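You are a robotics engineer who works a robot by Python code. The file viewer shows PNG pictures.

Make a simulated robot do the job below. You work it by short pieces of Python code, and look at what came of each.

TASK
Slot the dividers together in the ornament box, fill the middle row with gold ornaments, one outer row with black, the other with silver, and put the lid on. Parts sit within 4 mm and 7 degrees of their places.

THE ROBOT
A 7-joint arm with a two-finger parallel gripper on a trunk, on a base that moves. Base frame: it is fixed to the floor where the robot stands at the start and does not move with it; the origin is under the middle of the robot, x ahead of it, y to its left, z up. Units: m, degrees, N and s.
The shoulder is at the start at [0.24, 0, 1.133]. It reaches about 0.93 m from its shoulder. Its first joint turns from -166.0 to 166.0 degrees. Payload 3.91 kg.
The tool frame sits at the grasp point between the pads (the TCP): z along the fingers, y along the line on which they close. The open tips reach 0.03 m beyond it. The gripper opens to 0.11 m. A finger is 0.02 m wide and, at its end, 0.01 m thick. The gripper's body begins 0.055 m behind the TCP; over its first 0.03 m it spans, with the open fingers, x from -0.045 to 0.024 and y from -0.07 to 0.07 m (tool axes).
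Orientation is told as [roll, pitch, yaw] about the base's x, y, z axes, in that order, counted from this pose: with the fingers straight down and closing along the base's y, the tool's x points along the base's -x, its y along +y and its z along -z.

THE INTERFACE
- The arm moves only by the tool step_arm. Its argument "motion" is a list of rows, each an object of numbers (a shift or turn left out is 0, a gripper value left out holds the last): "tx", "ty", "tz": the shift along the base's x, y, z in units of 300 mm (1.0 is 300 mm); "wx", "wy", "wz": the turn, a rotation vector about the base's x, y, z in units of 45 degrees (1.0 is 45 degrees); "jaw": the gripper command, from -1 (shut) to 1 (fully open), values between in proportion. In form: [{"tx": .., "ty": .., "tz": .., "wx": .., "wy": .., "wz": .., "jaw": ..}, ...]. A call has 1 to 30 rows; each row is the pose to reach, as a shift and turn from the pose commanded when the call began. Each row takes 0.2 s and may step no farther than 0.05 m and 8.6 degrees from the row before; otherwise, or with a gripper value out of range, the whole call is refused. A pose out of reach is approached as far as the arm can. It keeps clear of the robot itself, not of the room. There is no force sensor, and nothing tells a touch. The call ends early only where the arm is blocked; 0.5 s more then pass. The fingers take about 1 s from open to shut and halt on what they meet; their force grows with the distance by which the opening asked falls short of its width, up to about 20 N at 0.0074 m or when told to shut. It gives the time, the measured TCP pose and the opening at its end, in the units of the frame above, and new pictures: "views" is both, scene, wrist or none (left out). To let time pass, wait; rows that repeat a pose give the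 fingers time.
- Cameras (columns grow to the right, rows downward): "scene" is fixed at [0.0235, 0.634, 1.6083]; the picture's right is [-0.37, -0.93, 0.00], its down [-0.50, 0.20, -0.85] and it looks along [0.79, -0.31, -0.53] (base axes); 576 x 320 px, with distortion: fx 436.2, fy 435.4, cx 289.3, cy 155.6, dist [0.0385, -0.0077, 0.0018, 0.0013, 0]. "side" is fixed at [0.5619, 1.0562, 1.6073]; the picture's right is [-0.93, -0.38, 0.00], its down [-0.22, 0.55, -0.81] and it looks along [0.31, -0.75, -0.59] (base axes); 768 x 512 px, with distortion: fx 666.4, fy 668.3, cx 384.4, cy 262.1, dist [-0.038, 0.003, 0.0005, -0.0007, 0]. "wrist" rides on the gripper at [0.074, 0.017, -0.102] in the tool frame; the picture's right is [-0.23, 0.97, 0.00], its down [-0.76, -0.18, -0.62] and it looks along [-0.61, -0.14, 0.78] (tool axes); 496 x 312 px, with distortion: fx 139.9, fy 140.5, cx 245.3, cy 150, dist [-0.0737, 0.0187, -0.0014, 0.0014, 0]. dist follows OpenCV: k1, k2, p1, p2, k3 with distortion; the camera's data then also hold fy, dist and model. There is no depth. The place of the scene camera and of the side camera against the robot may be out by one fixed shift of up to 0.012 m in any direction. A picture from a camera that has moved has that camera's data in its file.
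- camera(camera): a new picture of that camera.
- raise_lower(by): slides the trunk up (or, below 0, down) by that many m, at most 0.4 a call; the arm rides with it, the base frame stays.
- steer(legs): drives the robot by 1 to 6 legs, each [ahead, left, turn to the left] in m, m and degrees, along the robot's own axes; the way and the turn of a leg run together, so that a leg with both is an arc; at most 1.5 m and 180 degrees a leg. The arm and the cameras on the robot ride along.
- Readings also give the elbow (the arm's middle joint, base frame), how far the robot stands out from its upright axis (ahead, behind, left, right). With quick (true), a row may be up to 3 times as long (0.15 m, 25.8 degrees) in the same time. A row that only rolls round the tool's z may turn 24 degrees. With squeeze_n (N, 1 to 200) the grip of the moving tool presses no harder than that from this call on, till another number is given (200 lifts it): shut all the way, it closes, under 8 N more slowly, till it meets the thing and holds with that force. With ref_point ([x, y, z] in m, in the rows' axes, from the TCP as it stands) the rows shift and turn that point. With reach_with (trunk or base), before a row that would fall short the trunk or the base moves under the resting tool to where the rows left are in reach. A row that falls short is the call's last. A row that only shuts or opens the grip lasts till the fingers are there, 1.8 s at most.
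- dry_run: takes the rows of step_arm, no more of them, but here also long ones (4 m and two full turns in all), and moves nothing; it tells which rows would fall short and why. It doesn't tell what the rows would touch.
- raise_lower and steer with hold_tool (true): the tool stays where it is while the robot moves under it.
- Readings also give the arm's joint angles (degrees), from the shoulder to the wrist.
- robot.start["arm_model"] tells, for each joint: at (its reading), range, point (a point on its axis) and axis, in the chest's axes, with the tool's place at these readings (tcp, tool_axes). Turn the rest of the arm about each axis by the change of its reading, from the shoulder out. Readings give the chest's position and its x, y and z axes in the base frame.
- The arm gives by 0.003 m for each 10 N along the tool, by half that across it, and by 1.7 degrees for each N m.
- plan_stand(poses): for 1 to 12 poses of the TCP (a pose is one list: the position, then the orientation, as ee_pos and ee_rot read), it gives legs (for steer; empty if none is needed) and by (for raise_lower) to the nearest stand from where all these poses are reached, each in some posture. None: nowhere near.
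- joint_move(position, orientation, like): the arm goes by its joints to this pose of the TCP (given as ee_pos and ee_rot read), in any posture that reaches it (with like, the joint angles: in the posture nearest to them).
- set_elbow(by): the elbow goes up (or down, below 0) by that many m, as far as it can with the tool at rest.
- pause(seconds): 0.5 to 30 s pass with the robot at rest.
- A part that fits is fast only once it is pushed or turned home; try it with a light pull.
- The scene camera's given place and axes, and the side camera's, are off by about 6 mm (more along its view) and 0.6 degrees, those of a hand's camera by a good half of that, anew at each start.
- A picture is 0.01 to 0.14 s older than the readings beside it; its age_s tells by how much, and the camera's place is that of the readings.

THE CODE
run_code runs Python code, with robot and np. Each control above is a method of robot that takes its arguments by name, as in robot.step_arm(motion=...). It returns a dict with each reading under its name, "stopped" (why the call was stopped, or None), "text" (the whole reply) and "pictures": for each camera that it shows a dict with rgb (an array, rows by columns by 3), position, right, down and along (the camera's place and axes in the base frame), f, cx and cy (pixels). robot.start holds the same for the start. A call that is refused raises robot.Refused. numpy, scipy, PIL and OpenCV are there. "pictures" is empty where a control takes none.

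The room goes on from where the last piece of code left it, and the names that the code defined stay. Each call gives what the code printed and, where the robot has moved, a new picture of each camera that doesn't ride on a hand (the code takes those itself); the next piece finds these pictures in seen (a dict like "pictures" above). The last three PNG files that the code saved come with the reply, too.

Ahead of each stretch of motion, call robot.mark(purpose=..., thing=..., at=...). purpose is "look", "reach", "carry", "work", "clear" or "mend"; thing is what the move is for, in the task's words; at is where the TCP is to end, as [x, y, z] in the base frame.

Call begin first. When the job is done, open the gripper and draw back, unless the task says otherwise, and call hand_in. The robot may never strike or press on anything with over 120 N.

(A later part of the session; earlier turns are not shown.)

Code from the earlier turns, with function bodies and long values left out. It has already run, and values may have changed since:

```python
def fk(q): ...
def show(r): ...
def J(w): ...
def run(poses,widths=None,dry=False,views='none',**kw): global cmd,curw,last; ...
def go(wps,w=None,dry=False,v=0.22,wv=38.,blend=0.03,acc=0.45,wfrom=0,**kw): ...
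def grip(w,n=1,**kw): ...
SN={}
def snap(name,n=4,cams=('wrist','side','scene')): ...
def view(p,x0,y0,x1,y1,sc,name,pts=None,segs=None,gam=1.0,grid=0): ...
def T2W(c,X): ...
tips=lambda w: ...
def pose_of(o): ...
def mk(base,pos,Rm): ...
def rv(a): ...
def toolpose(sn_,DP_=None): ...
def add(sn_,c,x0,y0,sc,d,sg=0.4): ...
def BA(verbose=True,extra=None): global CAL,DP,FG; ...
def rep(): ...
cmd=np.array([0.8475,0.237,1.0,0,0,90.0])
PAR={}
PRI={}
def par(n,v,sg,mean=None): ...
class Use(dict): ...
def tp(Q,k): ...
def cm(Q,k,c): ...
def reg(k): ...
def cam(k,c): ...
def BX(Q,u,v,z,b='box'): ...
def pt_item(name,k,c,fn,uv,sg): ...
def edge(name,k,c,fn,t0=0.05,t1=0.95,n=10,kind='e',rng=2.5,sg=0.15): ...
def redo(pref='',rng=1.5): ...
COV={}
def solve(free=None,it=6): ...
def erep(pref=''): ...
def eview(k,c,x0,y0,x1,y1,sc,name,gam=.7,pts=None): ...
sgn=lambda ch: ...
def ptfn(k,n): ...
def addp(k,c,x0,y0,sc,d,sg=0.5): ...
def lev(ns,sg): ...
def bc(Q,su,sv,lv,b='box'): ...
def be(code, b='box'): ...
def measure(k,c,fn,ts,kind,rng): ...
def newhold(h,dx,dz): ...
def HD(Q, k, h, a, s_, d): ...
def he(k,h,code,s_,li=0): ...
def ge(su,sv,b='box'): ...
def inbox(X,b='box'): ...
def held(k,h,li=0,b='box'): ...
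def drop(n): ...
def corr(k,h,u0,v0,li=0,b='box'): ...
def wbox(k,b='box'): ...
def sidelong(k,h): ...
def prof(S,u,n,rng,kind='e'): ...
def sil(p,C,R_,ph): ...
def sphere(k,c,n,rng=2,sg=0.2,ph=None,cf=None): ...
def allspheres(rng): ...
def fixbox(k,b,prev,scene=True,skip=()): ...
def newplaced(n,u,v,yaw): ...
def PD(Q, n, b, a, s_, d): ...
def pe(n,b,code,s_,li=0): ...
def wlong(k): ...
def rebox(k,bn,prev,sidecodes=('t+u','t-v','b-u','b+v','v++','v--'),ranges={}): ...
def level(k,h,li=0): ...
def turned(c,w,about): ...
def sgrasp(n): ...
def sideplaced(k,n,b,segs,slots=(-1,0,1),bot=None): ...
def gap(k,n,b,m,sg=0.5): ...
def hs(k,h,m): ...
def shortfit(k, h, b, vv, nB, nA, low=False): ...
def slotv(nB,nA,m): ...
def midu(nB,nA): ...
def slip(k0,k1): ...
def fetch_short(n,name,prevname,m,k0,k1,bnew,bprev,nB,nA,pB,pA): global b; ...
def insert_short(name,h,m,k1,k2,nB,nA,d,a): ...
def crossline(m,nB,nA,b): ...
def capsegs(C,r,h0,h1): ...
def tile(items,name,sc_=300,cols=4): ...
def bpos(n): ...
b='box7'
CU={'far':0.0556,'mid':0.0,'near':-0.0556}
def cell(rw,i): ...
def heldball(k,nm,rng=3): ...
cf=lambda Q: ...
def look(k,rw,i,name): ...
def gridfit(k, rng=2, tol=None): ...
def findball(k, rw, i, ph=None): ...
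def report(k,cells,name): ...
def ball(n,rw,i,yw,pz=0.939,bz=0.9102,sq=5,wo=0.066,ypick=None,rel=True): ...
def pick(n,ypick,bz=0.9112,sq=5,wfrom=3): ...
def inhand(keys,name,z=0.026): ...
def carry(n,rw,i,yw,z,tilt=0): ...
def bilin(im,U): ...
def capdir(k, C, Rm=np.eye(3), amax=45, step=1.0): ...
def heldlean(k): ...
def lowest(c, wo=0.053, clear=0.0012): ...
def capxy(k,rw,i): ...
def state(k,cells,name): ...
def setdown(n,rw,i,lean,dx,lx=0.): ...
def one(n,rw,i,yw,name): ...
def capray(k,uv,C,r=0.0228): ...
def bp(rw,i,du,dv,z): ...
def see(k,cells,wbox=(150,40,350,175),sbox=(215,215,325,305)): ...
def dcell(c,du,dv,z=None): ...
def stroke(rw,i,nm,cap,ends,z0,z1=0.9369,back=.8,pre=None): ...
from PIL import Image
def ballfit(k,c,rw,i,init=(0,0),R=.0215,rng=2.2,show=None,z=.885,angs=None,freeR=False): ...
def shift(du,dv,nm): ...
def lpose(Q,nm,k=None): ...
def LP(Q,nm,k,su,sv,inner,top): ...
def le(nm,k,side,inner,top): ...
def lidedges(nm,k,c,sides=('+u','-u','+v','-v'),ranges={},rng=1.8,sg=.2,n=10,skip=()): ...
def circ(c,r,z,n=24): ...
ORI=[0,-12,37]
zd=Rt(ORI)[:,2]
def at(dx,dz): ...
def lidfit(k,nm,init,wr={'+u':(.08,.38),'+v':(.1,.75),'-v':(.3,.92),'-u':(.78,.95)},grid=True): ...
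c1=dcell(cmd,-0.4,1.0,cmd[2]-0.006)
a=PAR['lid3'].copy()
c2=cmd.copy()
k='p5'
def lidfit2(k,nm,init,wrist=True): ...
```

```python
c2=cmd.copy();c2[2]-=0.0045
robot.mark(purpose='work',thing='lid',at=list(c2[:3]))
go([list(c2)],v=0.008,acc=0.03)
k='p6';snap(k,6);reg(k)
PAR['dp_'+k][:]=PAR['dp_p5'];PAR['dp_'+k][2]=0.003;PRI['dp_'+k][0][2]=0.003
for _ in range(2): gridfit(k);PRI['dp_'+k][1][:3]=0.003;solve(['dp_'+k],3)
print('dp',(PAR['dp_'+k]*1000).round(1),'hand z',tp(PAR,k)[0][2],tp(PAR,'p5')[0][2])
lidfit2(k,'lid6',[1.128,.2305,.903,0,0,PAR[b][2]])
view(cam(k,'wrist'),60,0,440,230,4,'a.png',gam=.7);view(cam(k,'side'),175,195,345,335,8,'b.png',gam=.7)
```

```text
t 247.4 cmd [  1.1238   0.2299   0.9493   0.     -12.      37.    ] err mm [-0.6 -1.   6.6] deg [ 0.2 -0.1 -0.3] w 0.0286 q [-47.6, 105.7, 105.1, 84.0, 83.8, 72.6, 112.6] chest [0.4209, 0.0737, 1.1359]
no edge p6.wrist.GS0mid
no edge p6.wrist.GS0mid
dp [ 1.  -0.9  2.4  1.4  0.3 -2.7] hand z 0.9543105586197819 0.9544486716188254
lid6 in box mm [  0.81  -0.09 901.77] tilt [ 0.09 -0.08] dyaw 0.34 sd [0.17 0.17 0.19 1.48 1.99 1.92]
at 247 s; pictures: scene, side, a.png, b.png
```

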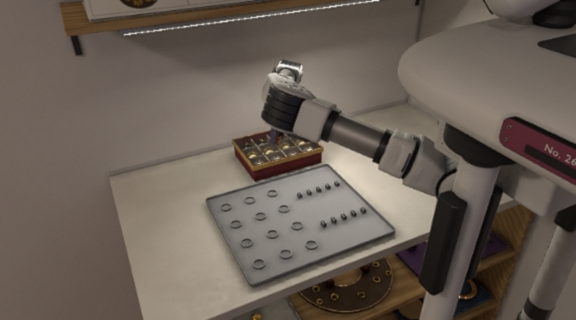

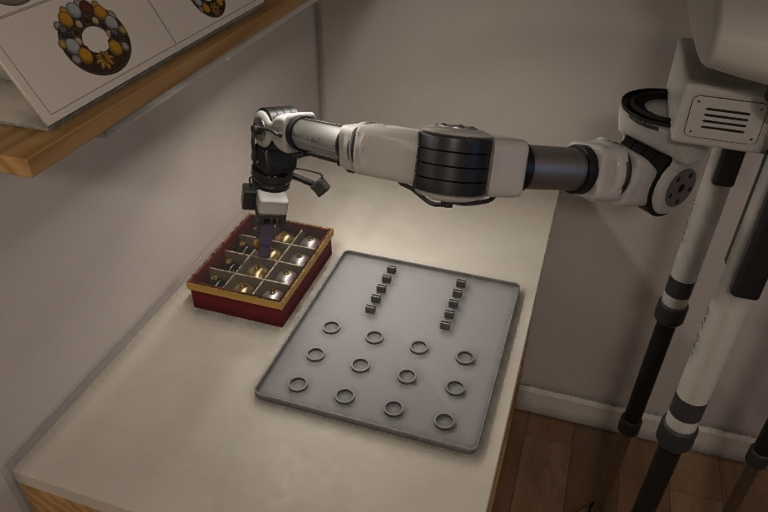

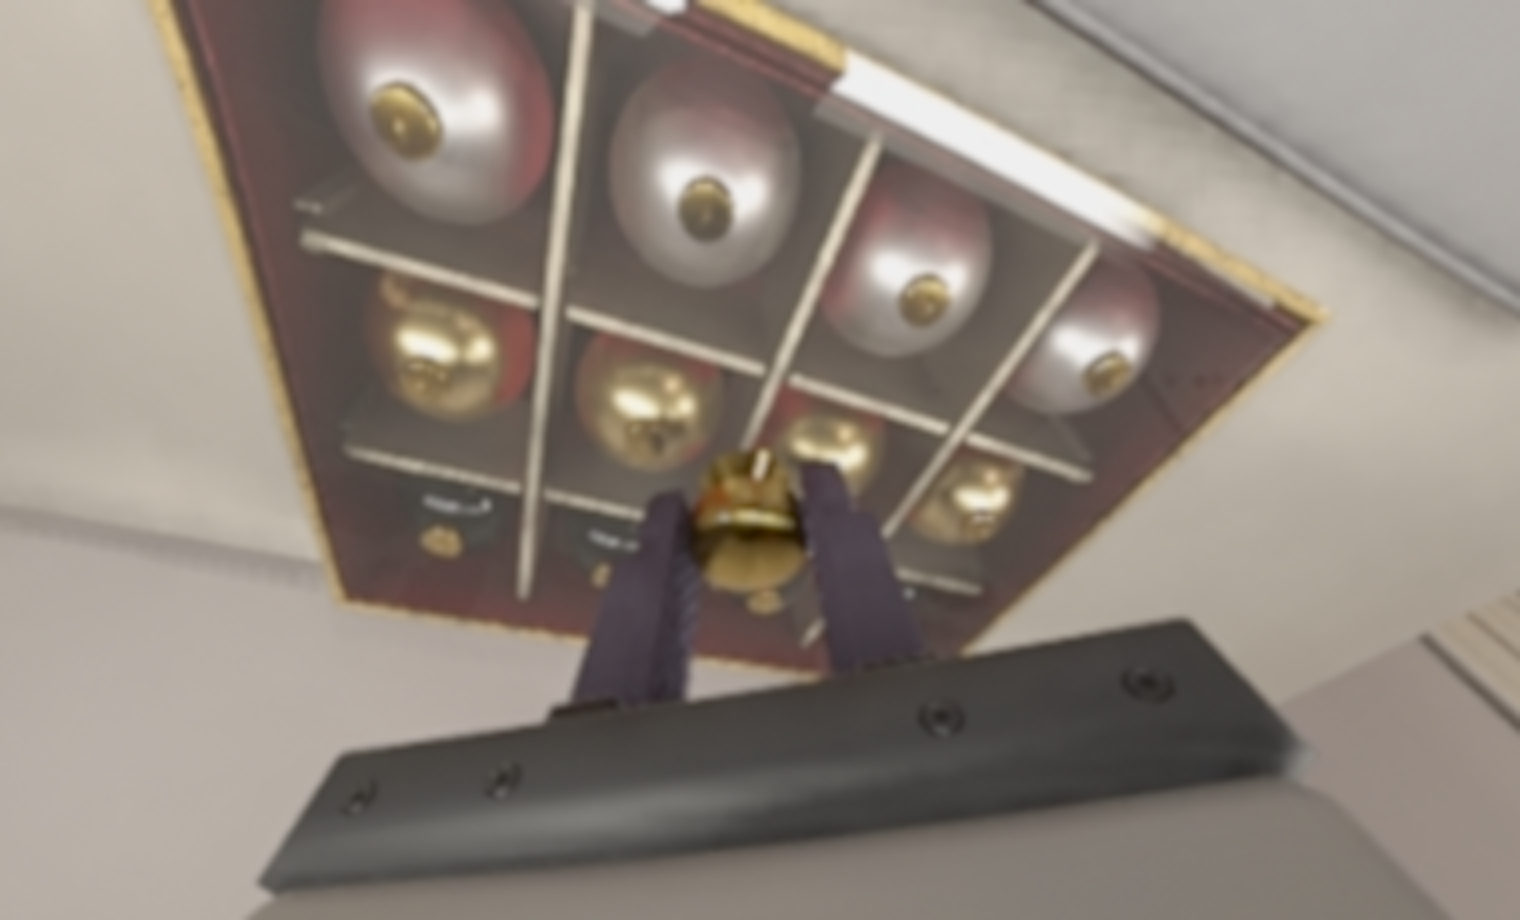

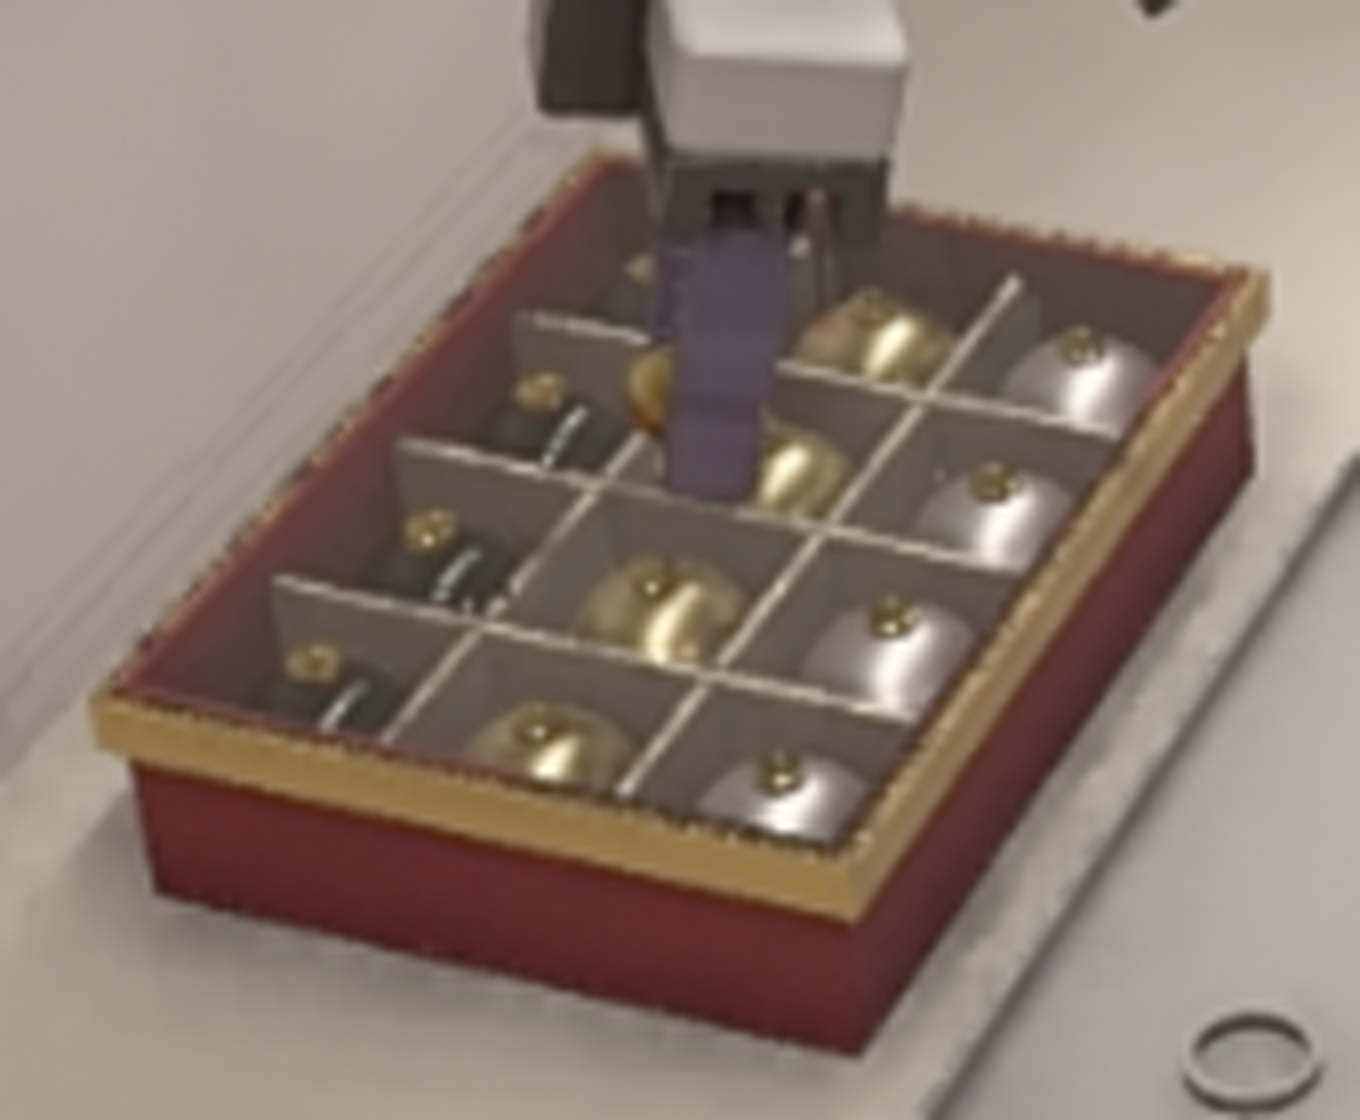

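```python
c1=cmd.copy();c1[2]+=0.0044
end=[1.0,0.2,1.04,0,-12,37]
robot.mark(purpose='clear',thing='lid',at=end[:3])
go([list(c1)],v=0.02,acc=0.1)
grip(0.06)
wps=[list(cmd[:3]-0.045*zd)+ORI,end]
print(go(wps,dry=True)[:60])
go(wps,w=0.11,v=0.18,acc=0.35,blend=0.025)
k='p7';snap(k,6);reg(k)
view(cam(k,'wrist'),120,40,380,200,6,'a.png',gam=.7);view(cam(k,'side'),175,195,345,335,8,'b.png',gam=.7);view(cam(k,'scene'),220,105,340,195,10,'c.png',gam=.7)
```

```text
t 248.3 cmd [  1.1238   0.2299   0.9537   0.     -12.      37.    ] err mm [-0.6 -1.   2.5] deg [ 0.2 -0.1 -0.2] w 0.0286 q [-47.7, 105.8, 105.0, 84.1, 83.7, 72.6, 112.6] chest [0.4213, 0.0737, 1.1356]
t 249.2 cmd [  1.1238   0.2299   0.9537   0.     -12.      37.    ] err mm [-0.9 -1.   0.1] deg [ 0.2  0.  -0.2] w 0.0595 q [-47.7, 105.8, 105.0, 84.1, 83.7, 72.5, 112.5] chest [0.4215, 0.0739, 1.1365]
every row is in reach
t 251.3 cmd [  1.     0.2    1.04   0.   -12.    37.  ] err mm [-2.  -0.8  0.2] deg [ 0.1 -0.1 -0.2] w 0.1098 q [-64.6, 108.1, 86.0, 110.9, 83.5, 85.0, 100.5] chest [0.4226, 0.073, 1.1331]
at 251 s; pictures: scene, side, a.png, b.png, c.png
```

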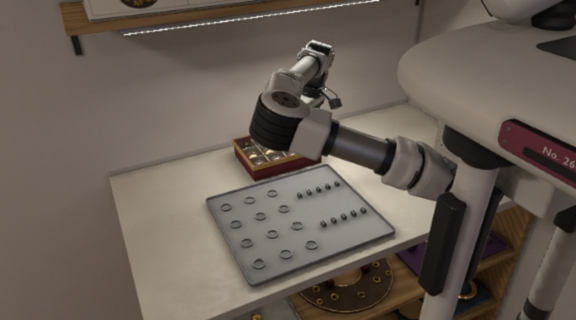

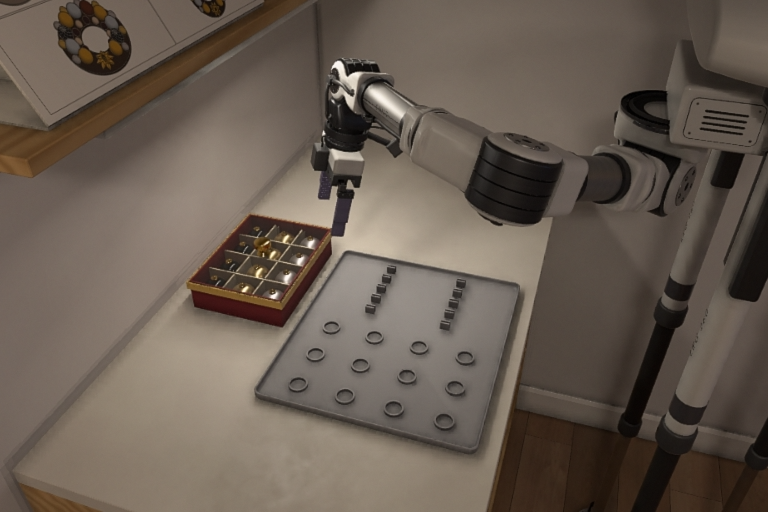

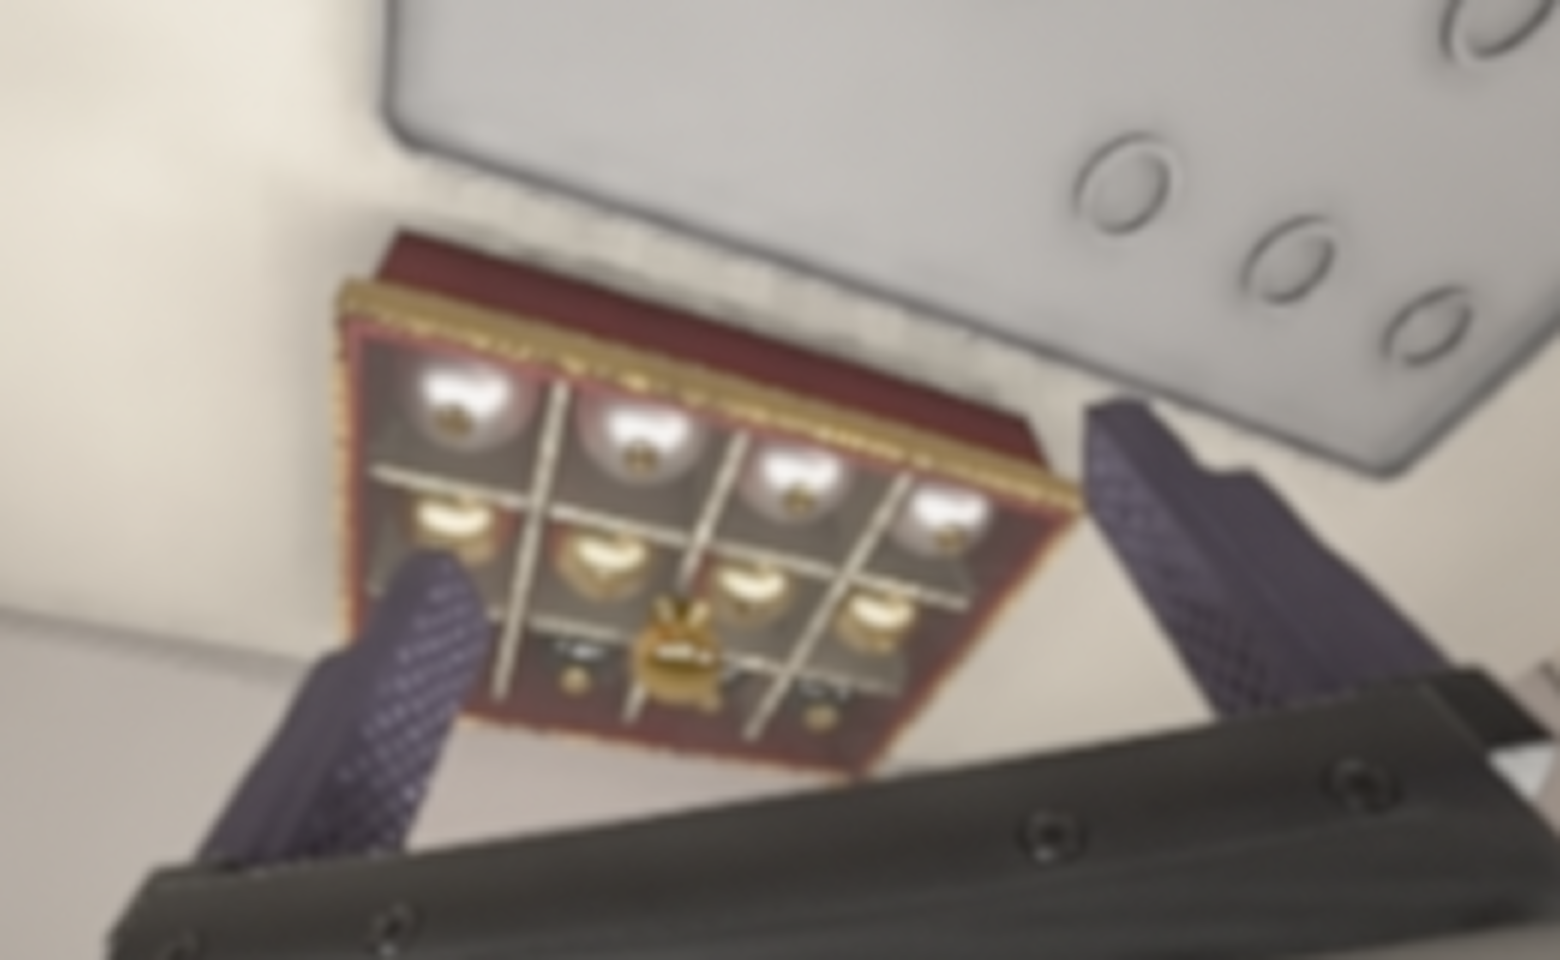

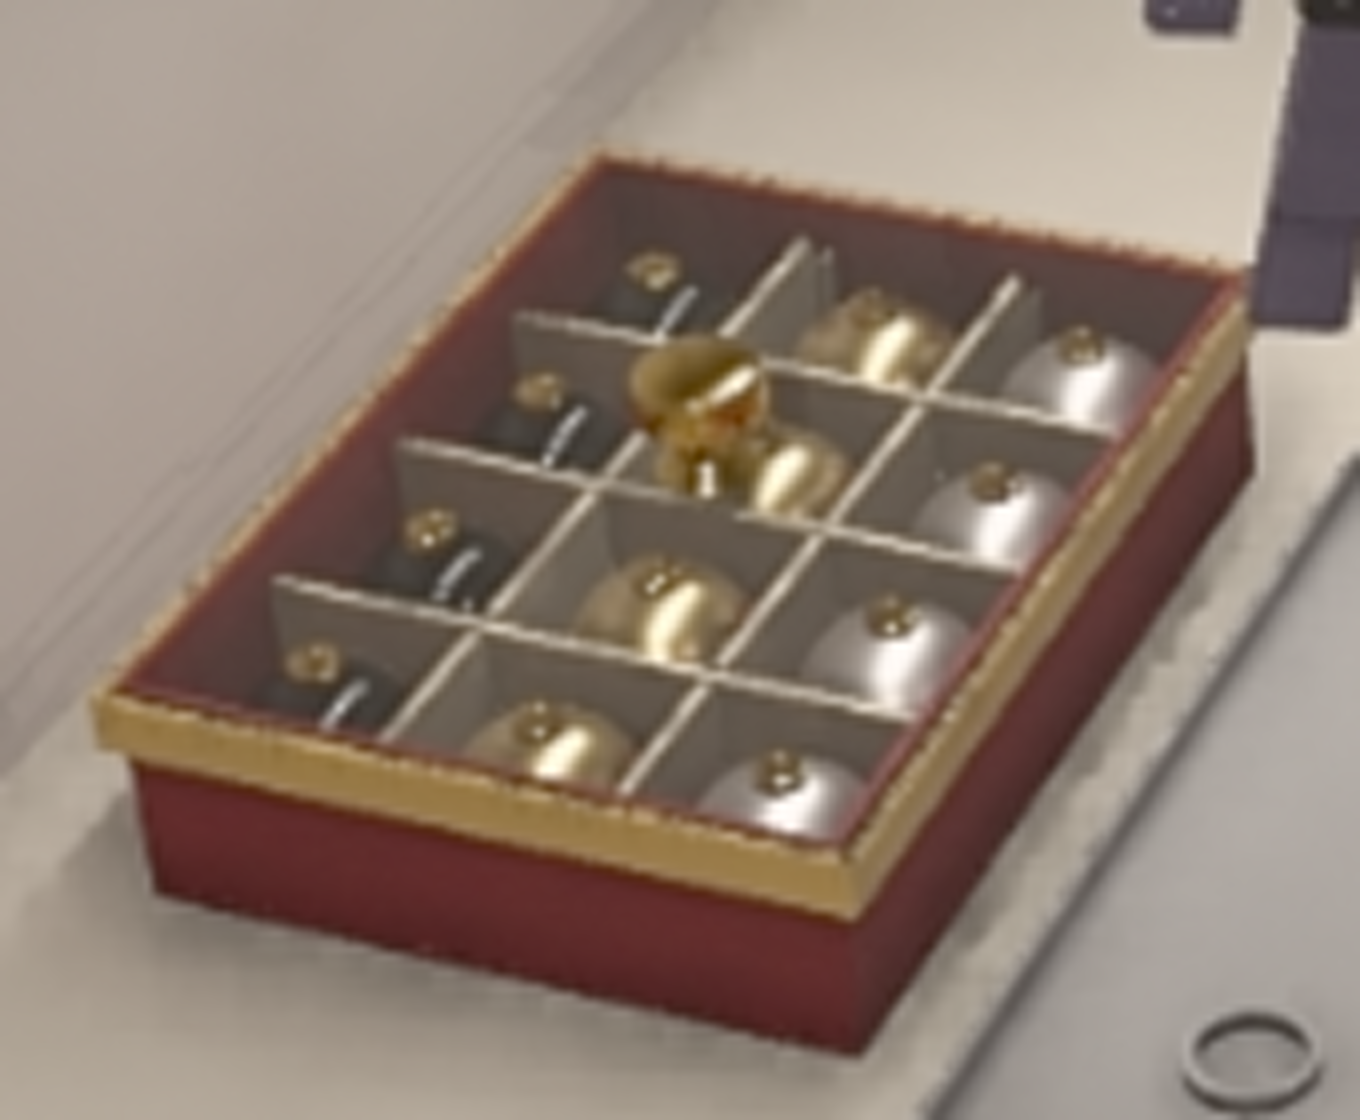

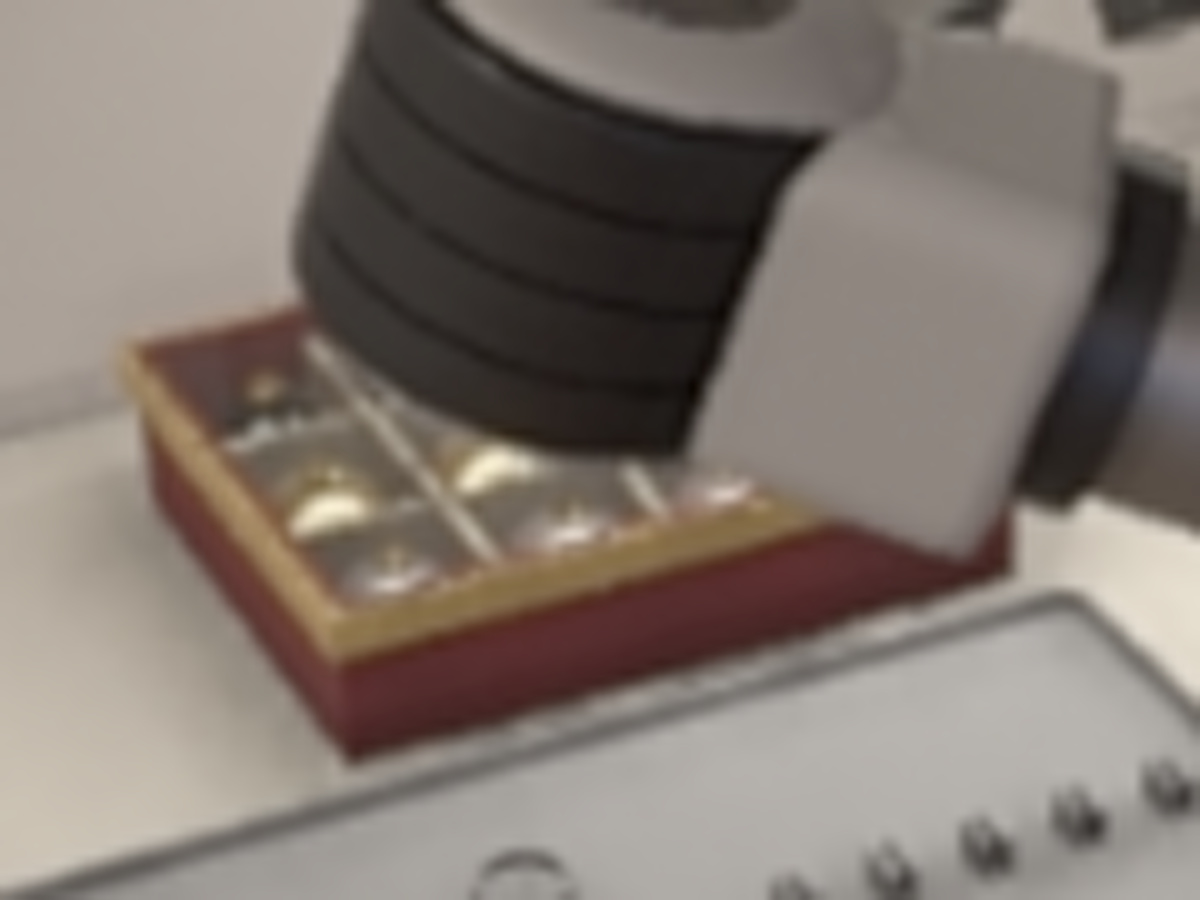

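```python
k='p7'
for nm,kk in(('lid7','p7'),('lid6b','p6')):
    par(nm,[1.128,.2305,.9025,0,0,PAR[b][2]],[.001,.001,.004,.02,.02,.005])
    for rng in(1.8,1.2):
        lidedges(nm,kk,'side',sides=('-u','+v'),rng=rng,skip=('-uit','+vit'),ranges={'-u':(.2,.92)})
        lidedges(nm,kk,'scene',sides=('-u','+v'),ranges={'-u':(.45,.93)},rng=rng*.7,sg=.35,skip=('-uit','+vit'))
        solve([nm],4)
    a=PAR[nm];print(nm,(inbox(a[:3],b)*1000).round(2),np.degrees(a[3:5]).round(2),np.degrees(a[5]-PAR[b][2]).round(2))
for rw in('near','mid'):
    print(rw,[list(ballfit('p6','wrist',rw,i,(2,-.5) if (rw,i)==('near',0) else (0.5,0),R=.022)[:2]) for i in range(4)])
p=cam('p6','wrist');P_=[]
for rw in CU:
    for i in range(4):
        C=np.r_[cell(rw,i),.885];P_+=list(sil(p,C,.022,np.linspace(0,6.28,13)))+[C+[0,0,.0238]]
view(p,120,0,370,175,6,'a.png',gam=.7,pts=P_)
view(cam(k,'side'),185,210,335,325,9,'b.png',gam=.6,pts=[np.r_[cell(rw,i),.9088] for rw in CU for i in range(4)])
A=np.vstack([np.hstack([SN[q]['side']['rgb'] for q in('s0','p7')]),np.pad(np.hstack([SN[q]['scene']['rgb'] for q in('s0','p7')]),((0,0),(0,384),(0,0)))])
Image.fromarray((255*(A/255.)**.7).astype(np.uint8)).save('c.png')
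```

```text
lid7 [ -0.4    0.22 902.8 ] [-0.31  0.19] 0.13
lid6b [ -0.34   0.29 902.65] [-0.34  0.17] 0.13
near [[np.float64(2.01), np.float64(-0.4)], [np.float64(-1.24), np.float64(0.24)], [np.float64(-0.05), np.float64(-2.52)], [np.float64(-0.7), np.float64(-1.56)]]
mid [[np.float64(-1.1), np.float64(1.3)], [np.float64(0.13), np.float64(0.57)], [np.float64(4.93), np.float64(-1.29)], [np.float64(-0.64), np.float64(-0.63)]]
at 251 s; pictures: a.png, b.png, c.png
```

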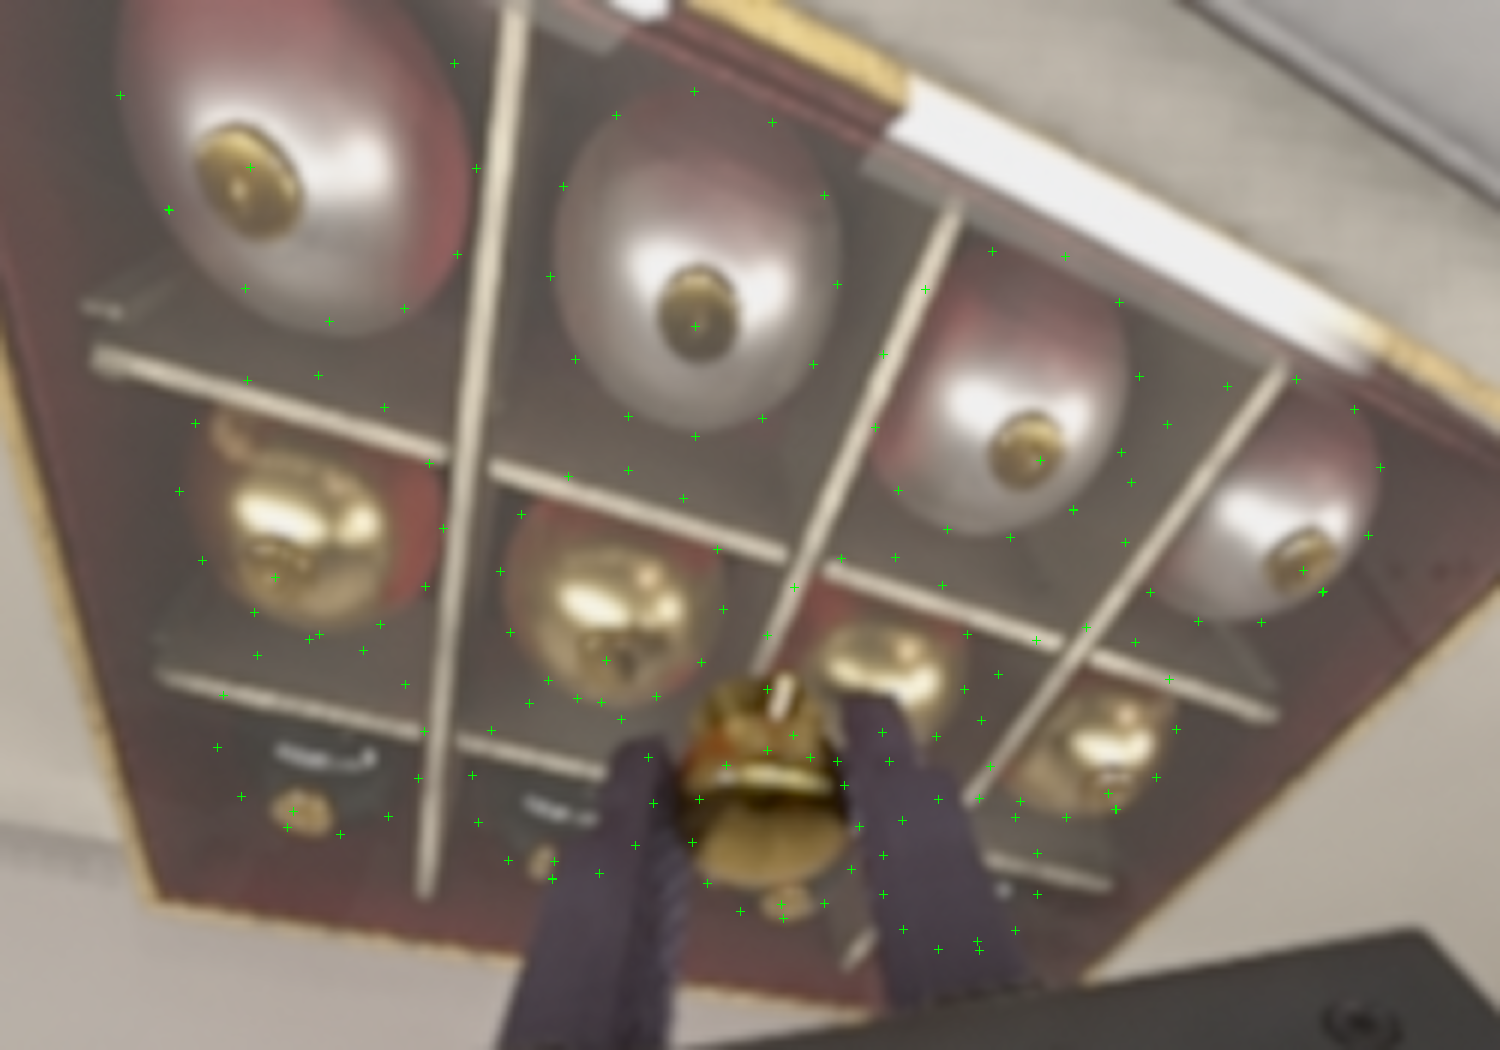

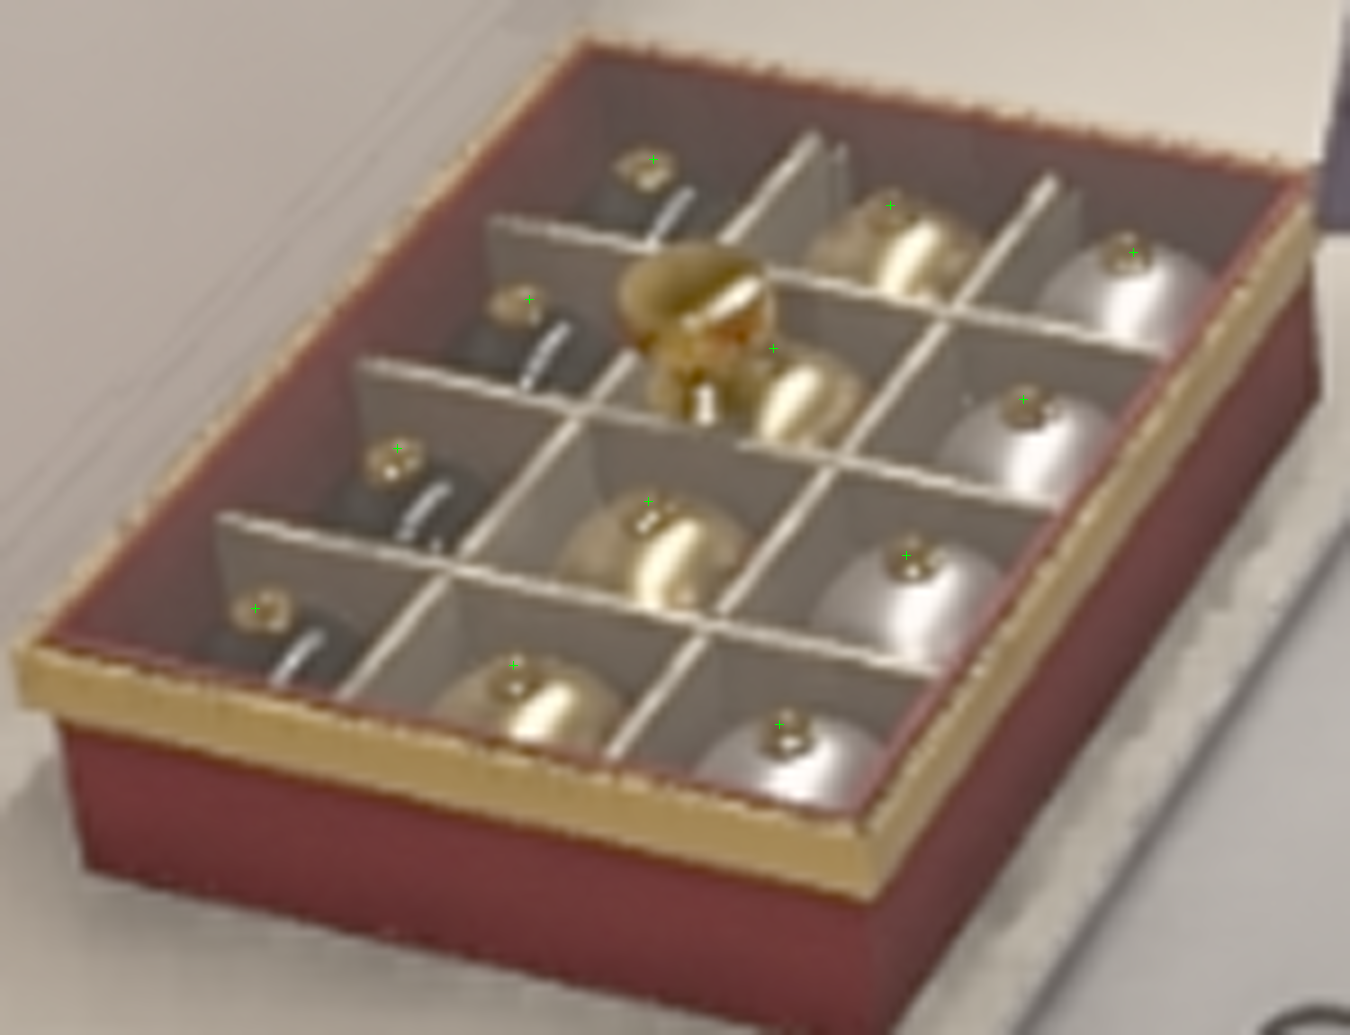

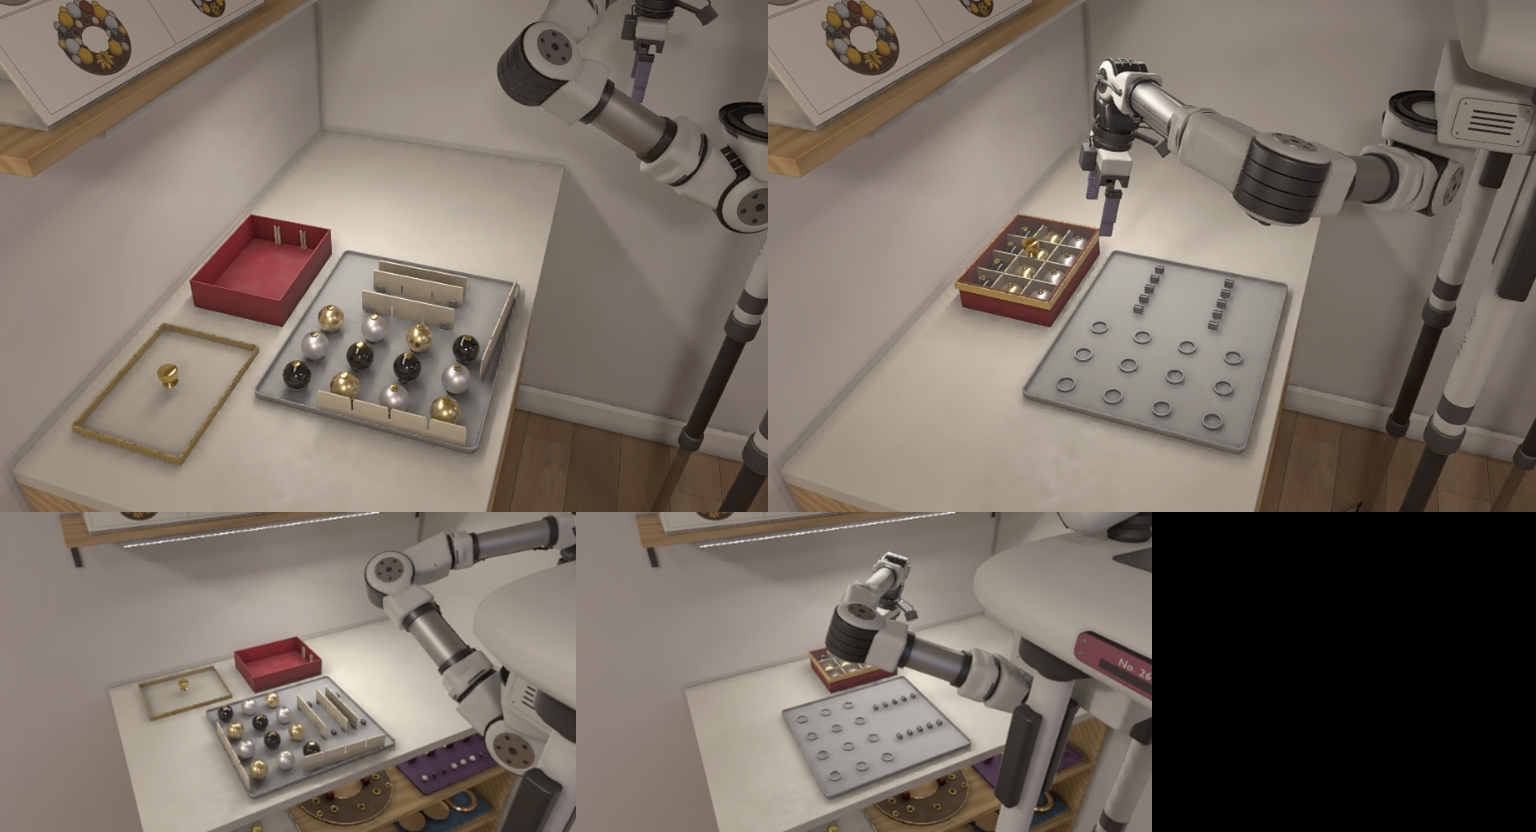

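Request:
hand_in()

```text
Handed in.
```

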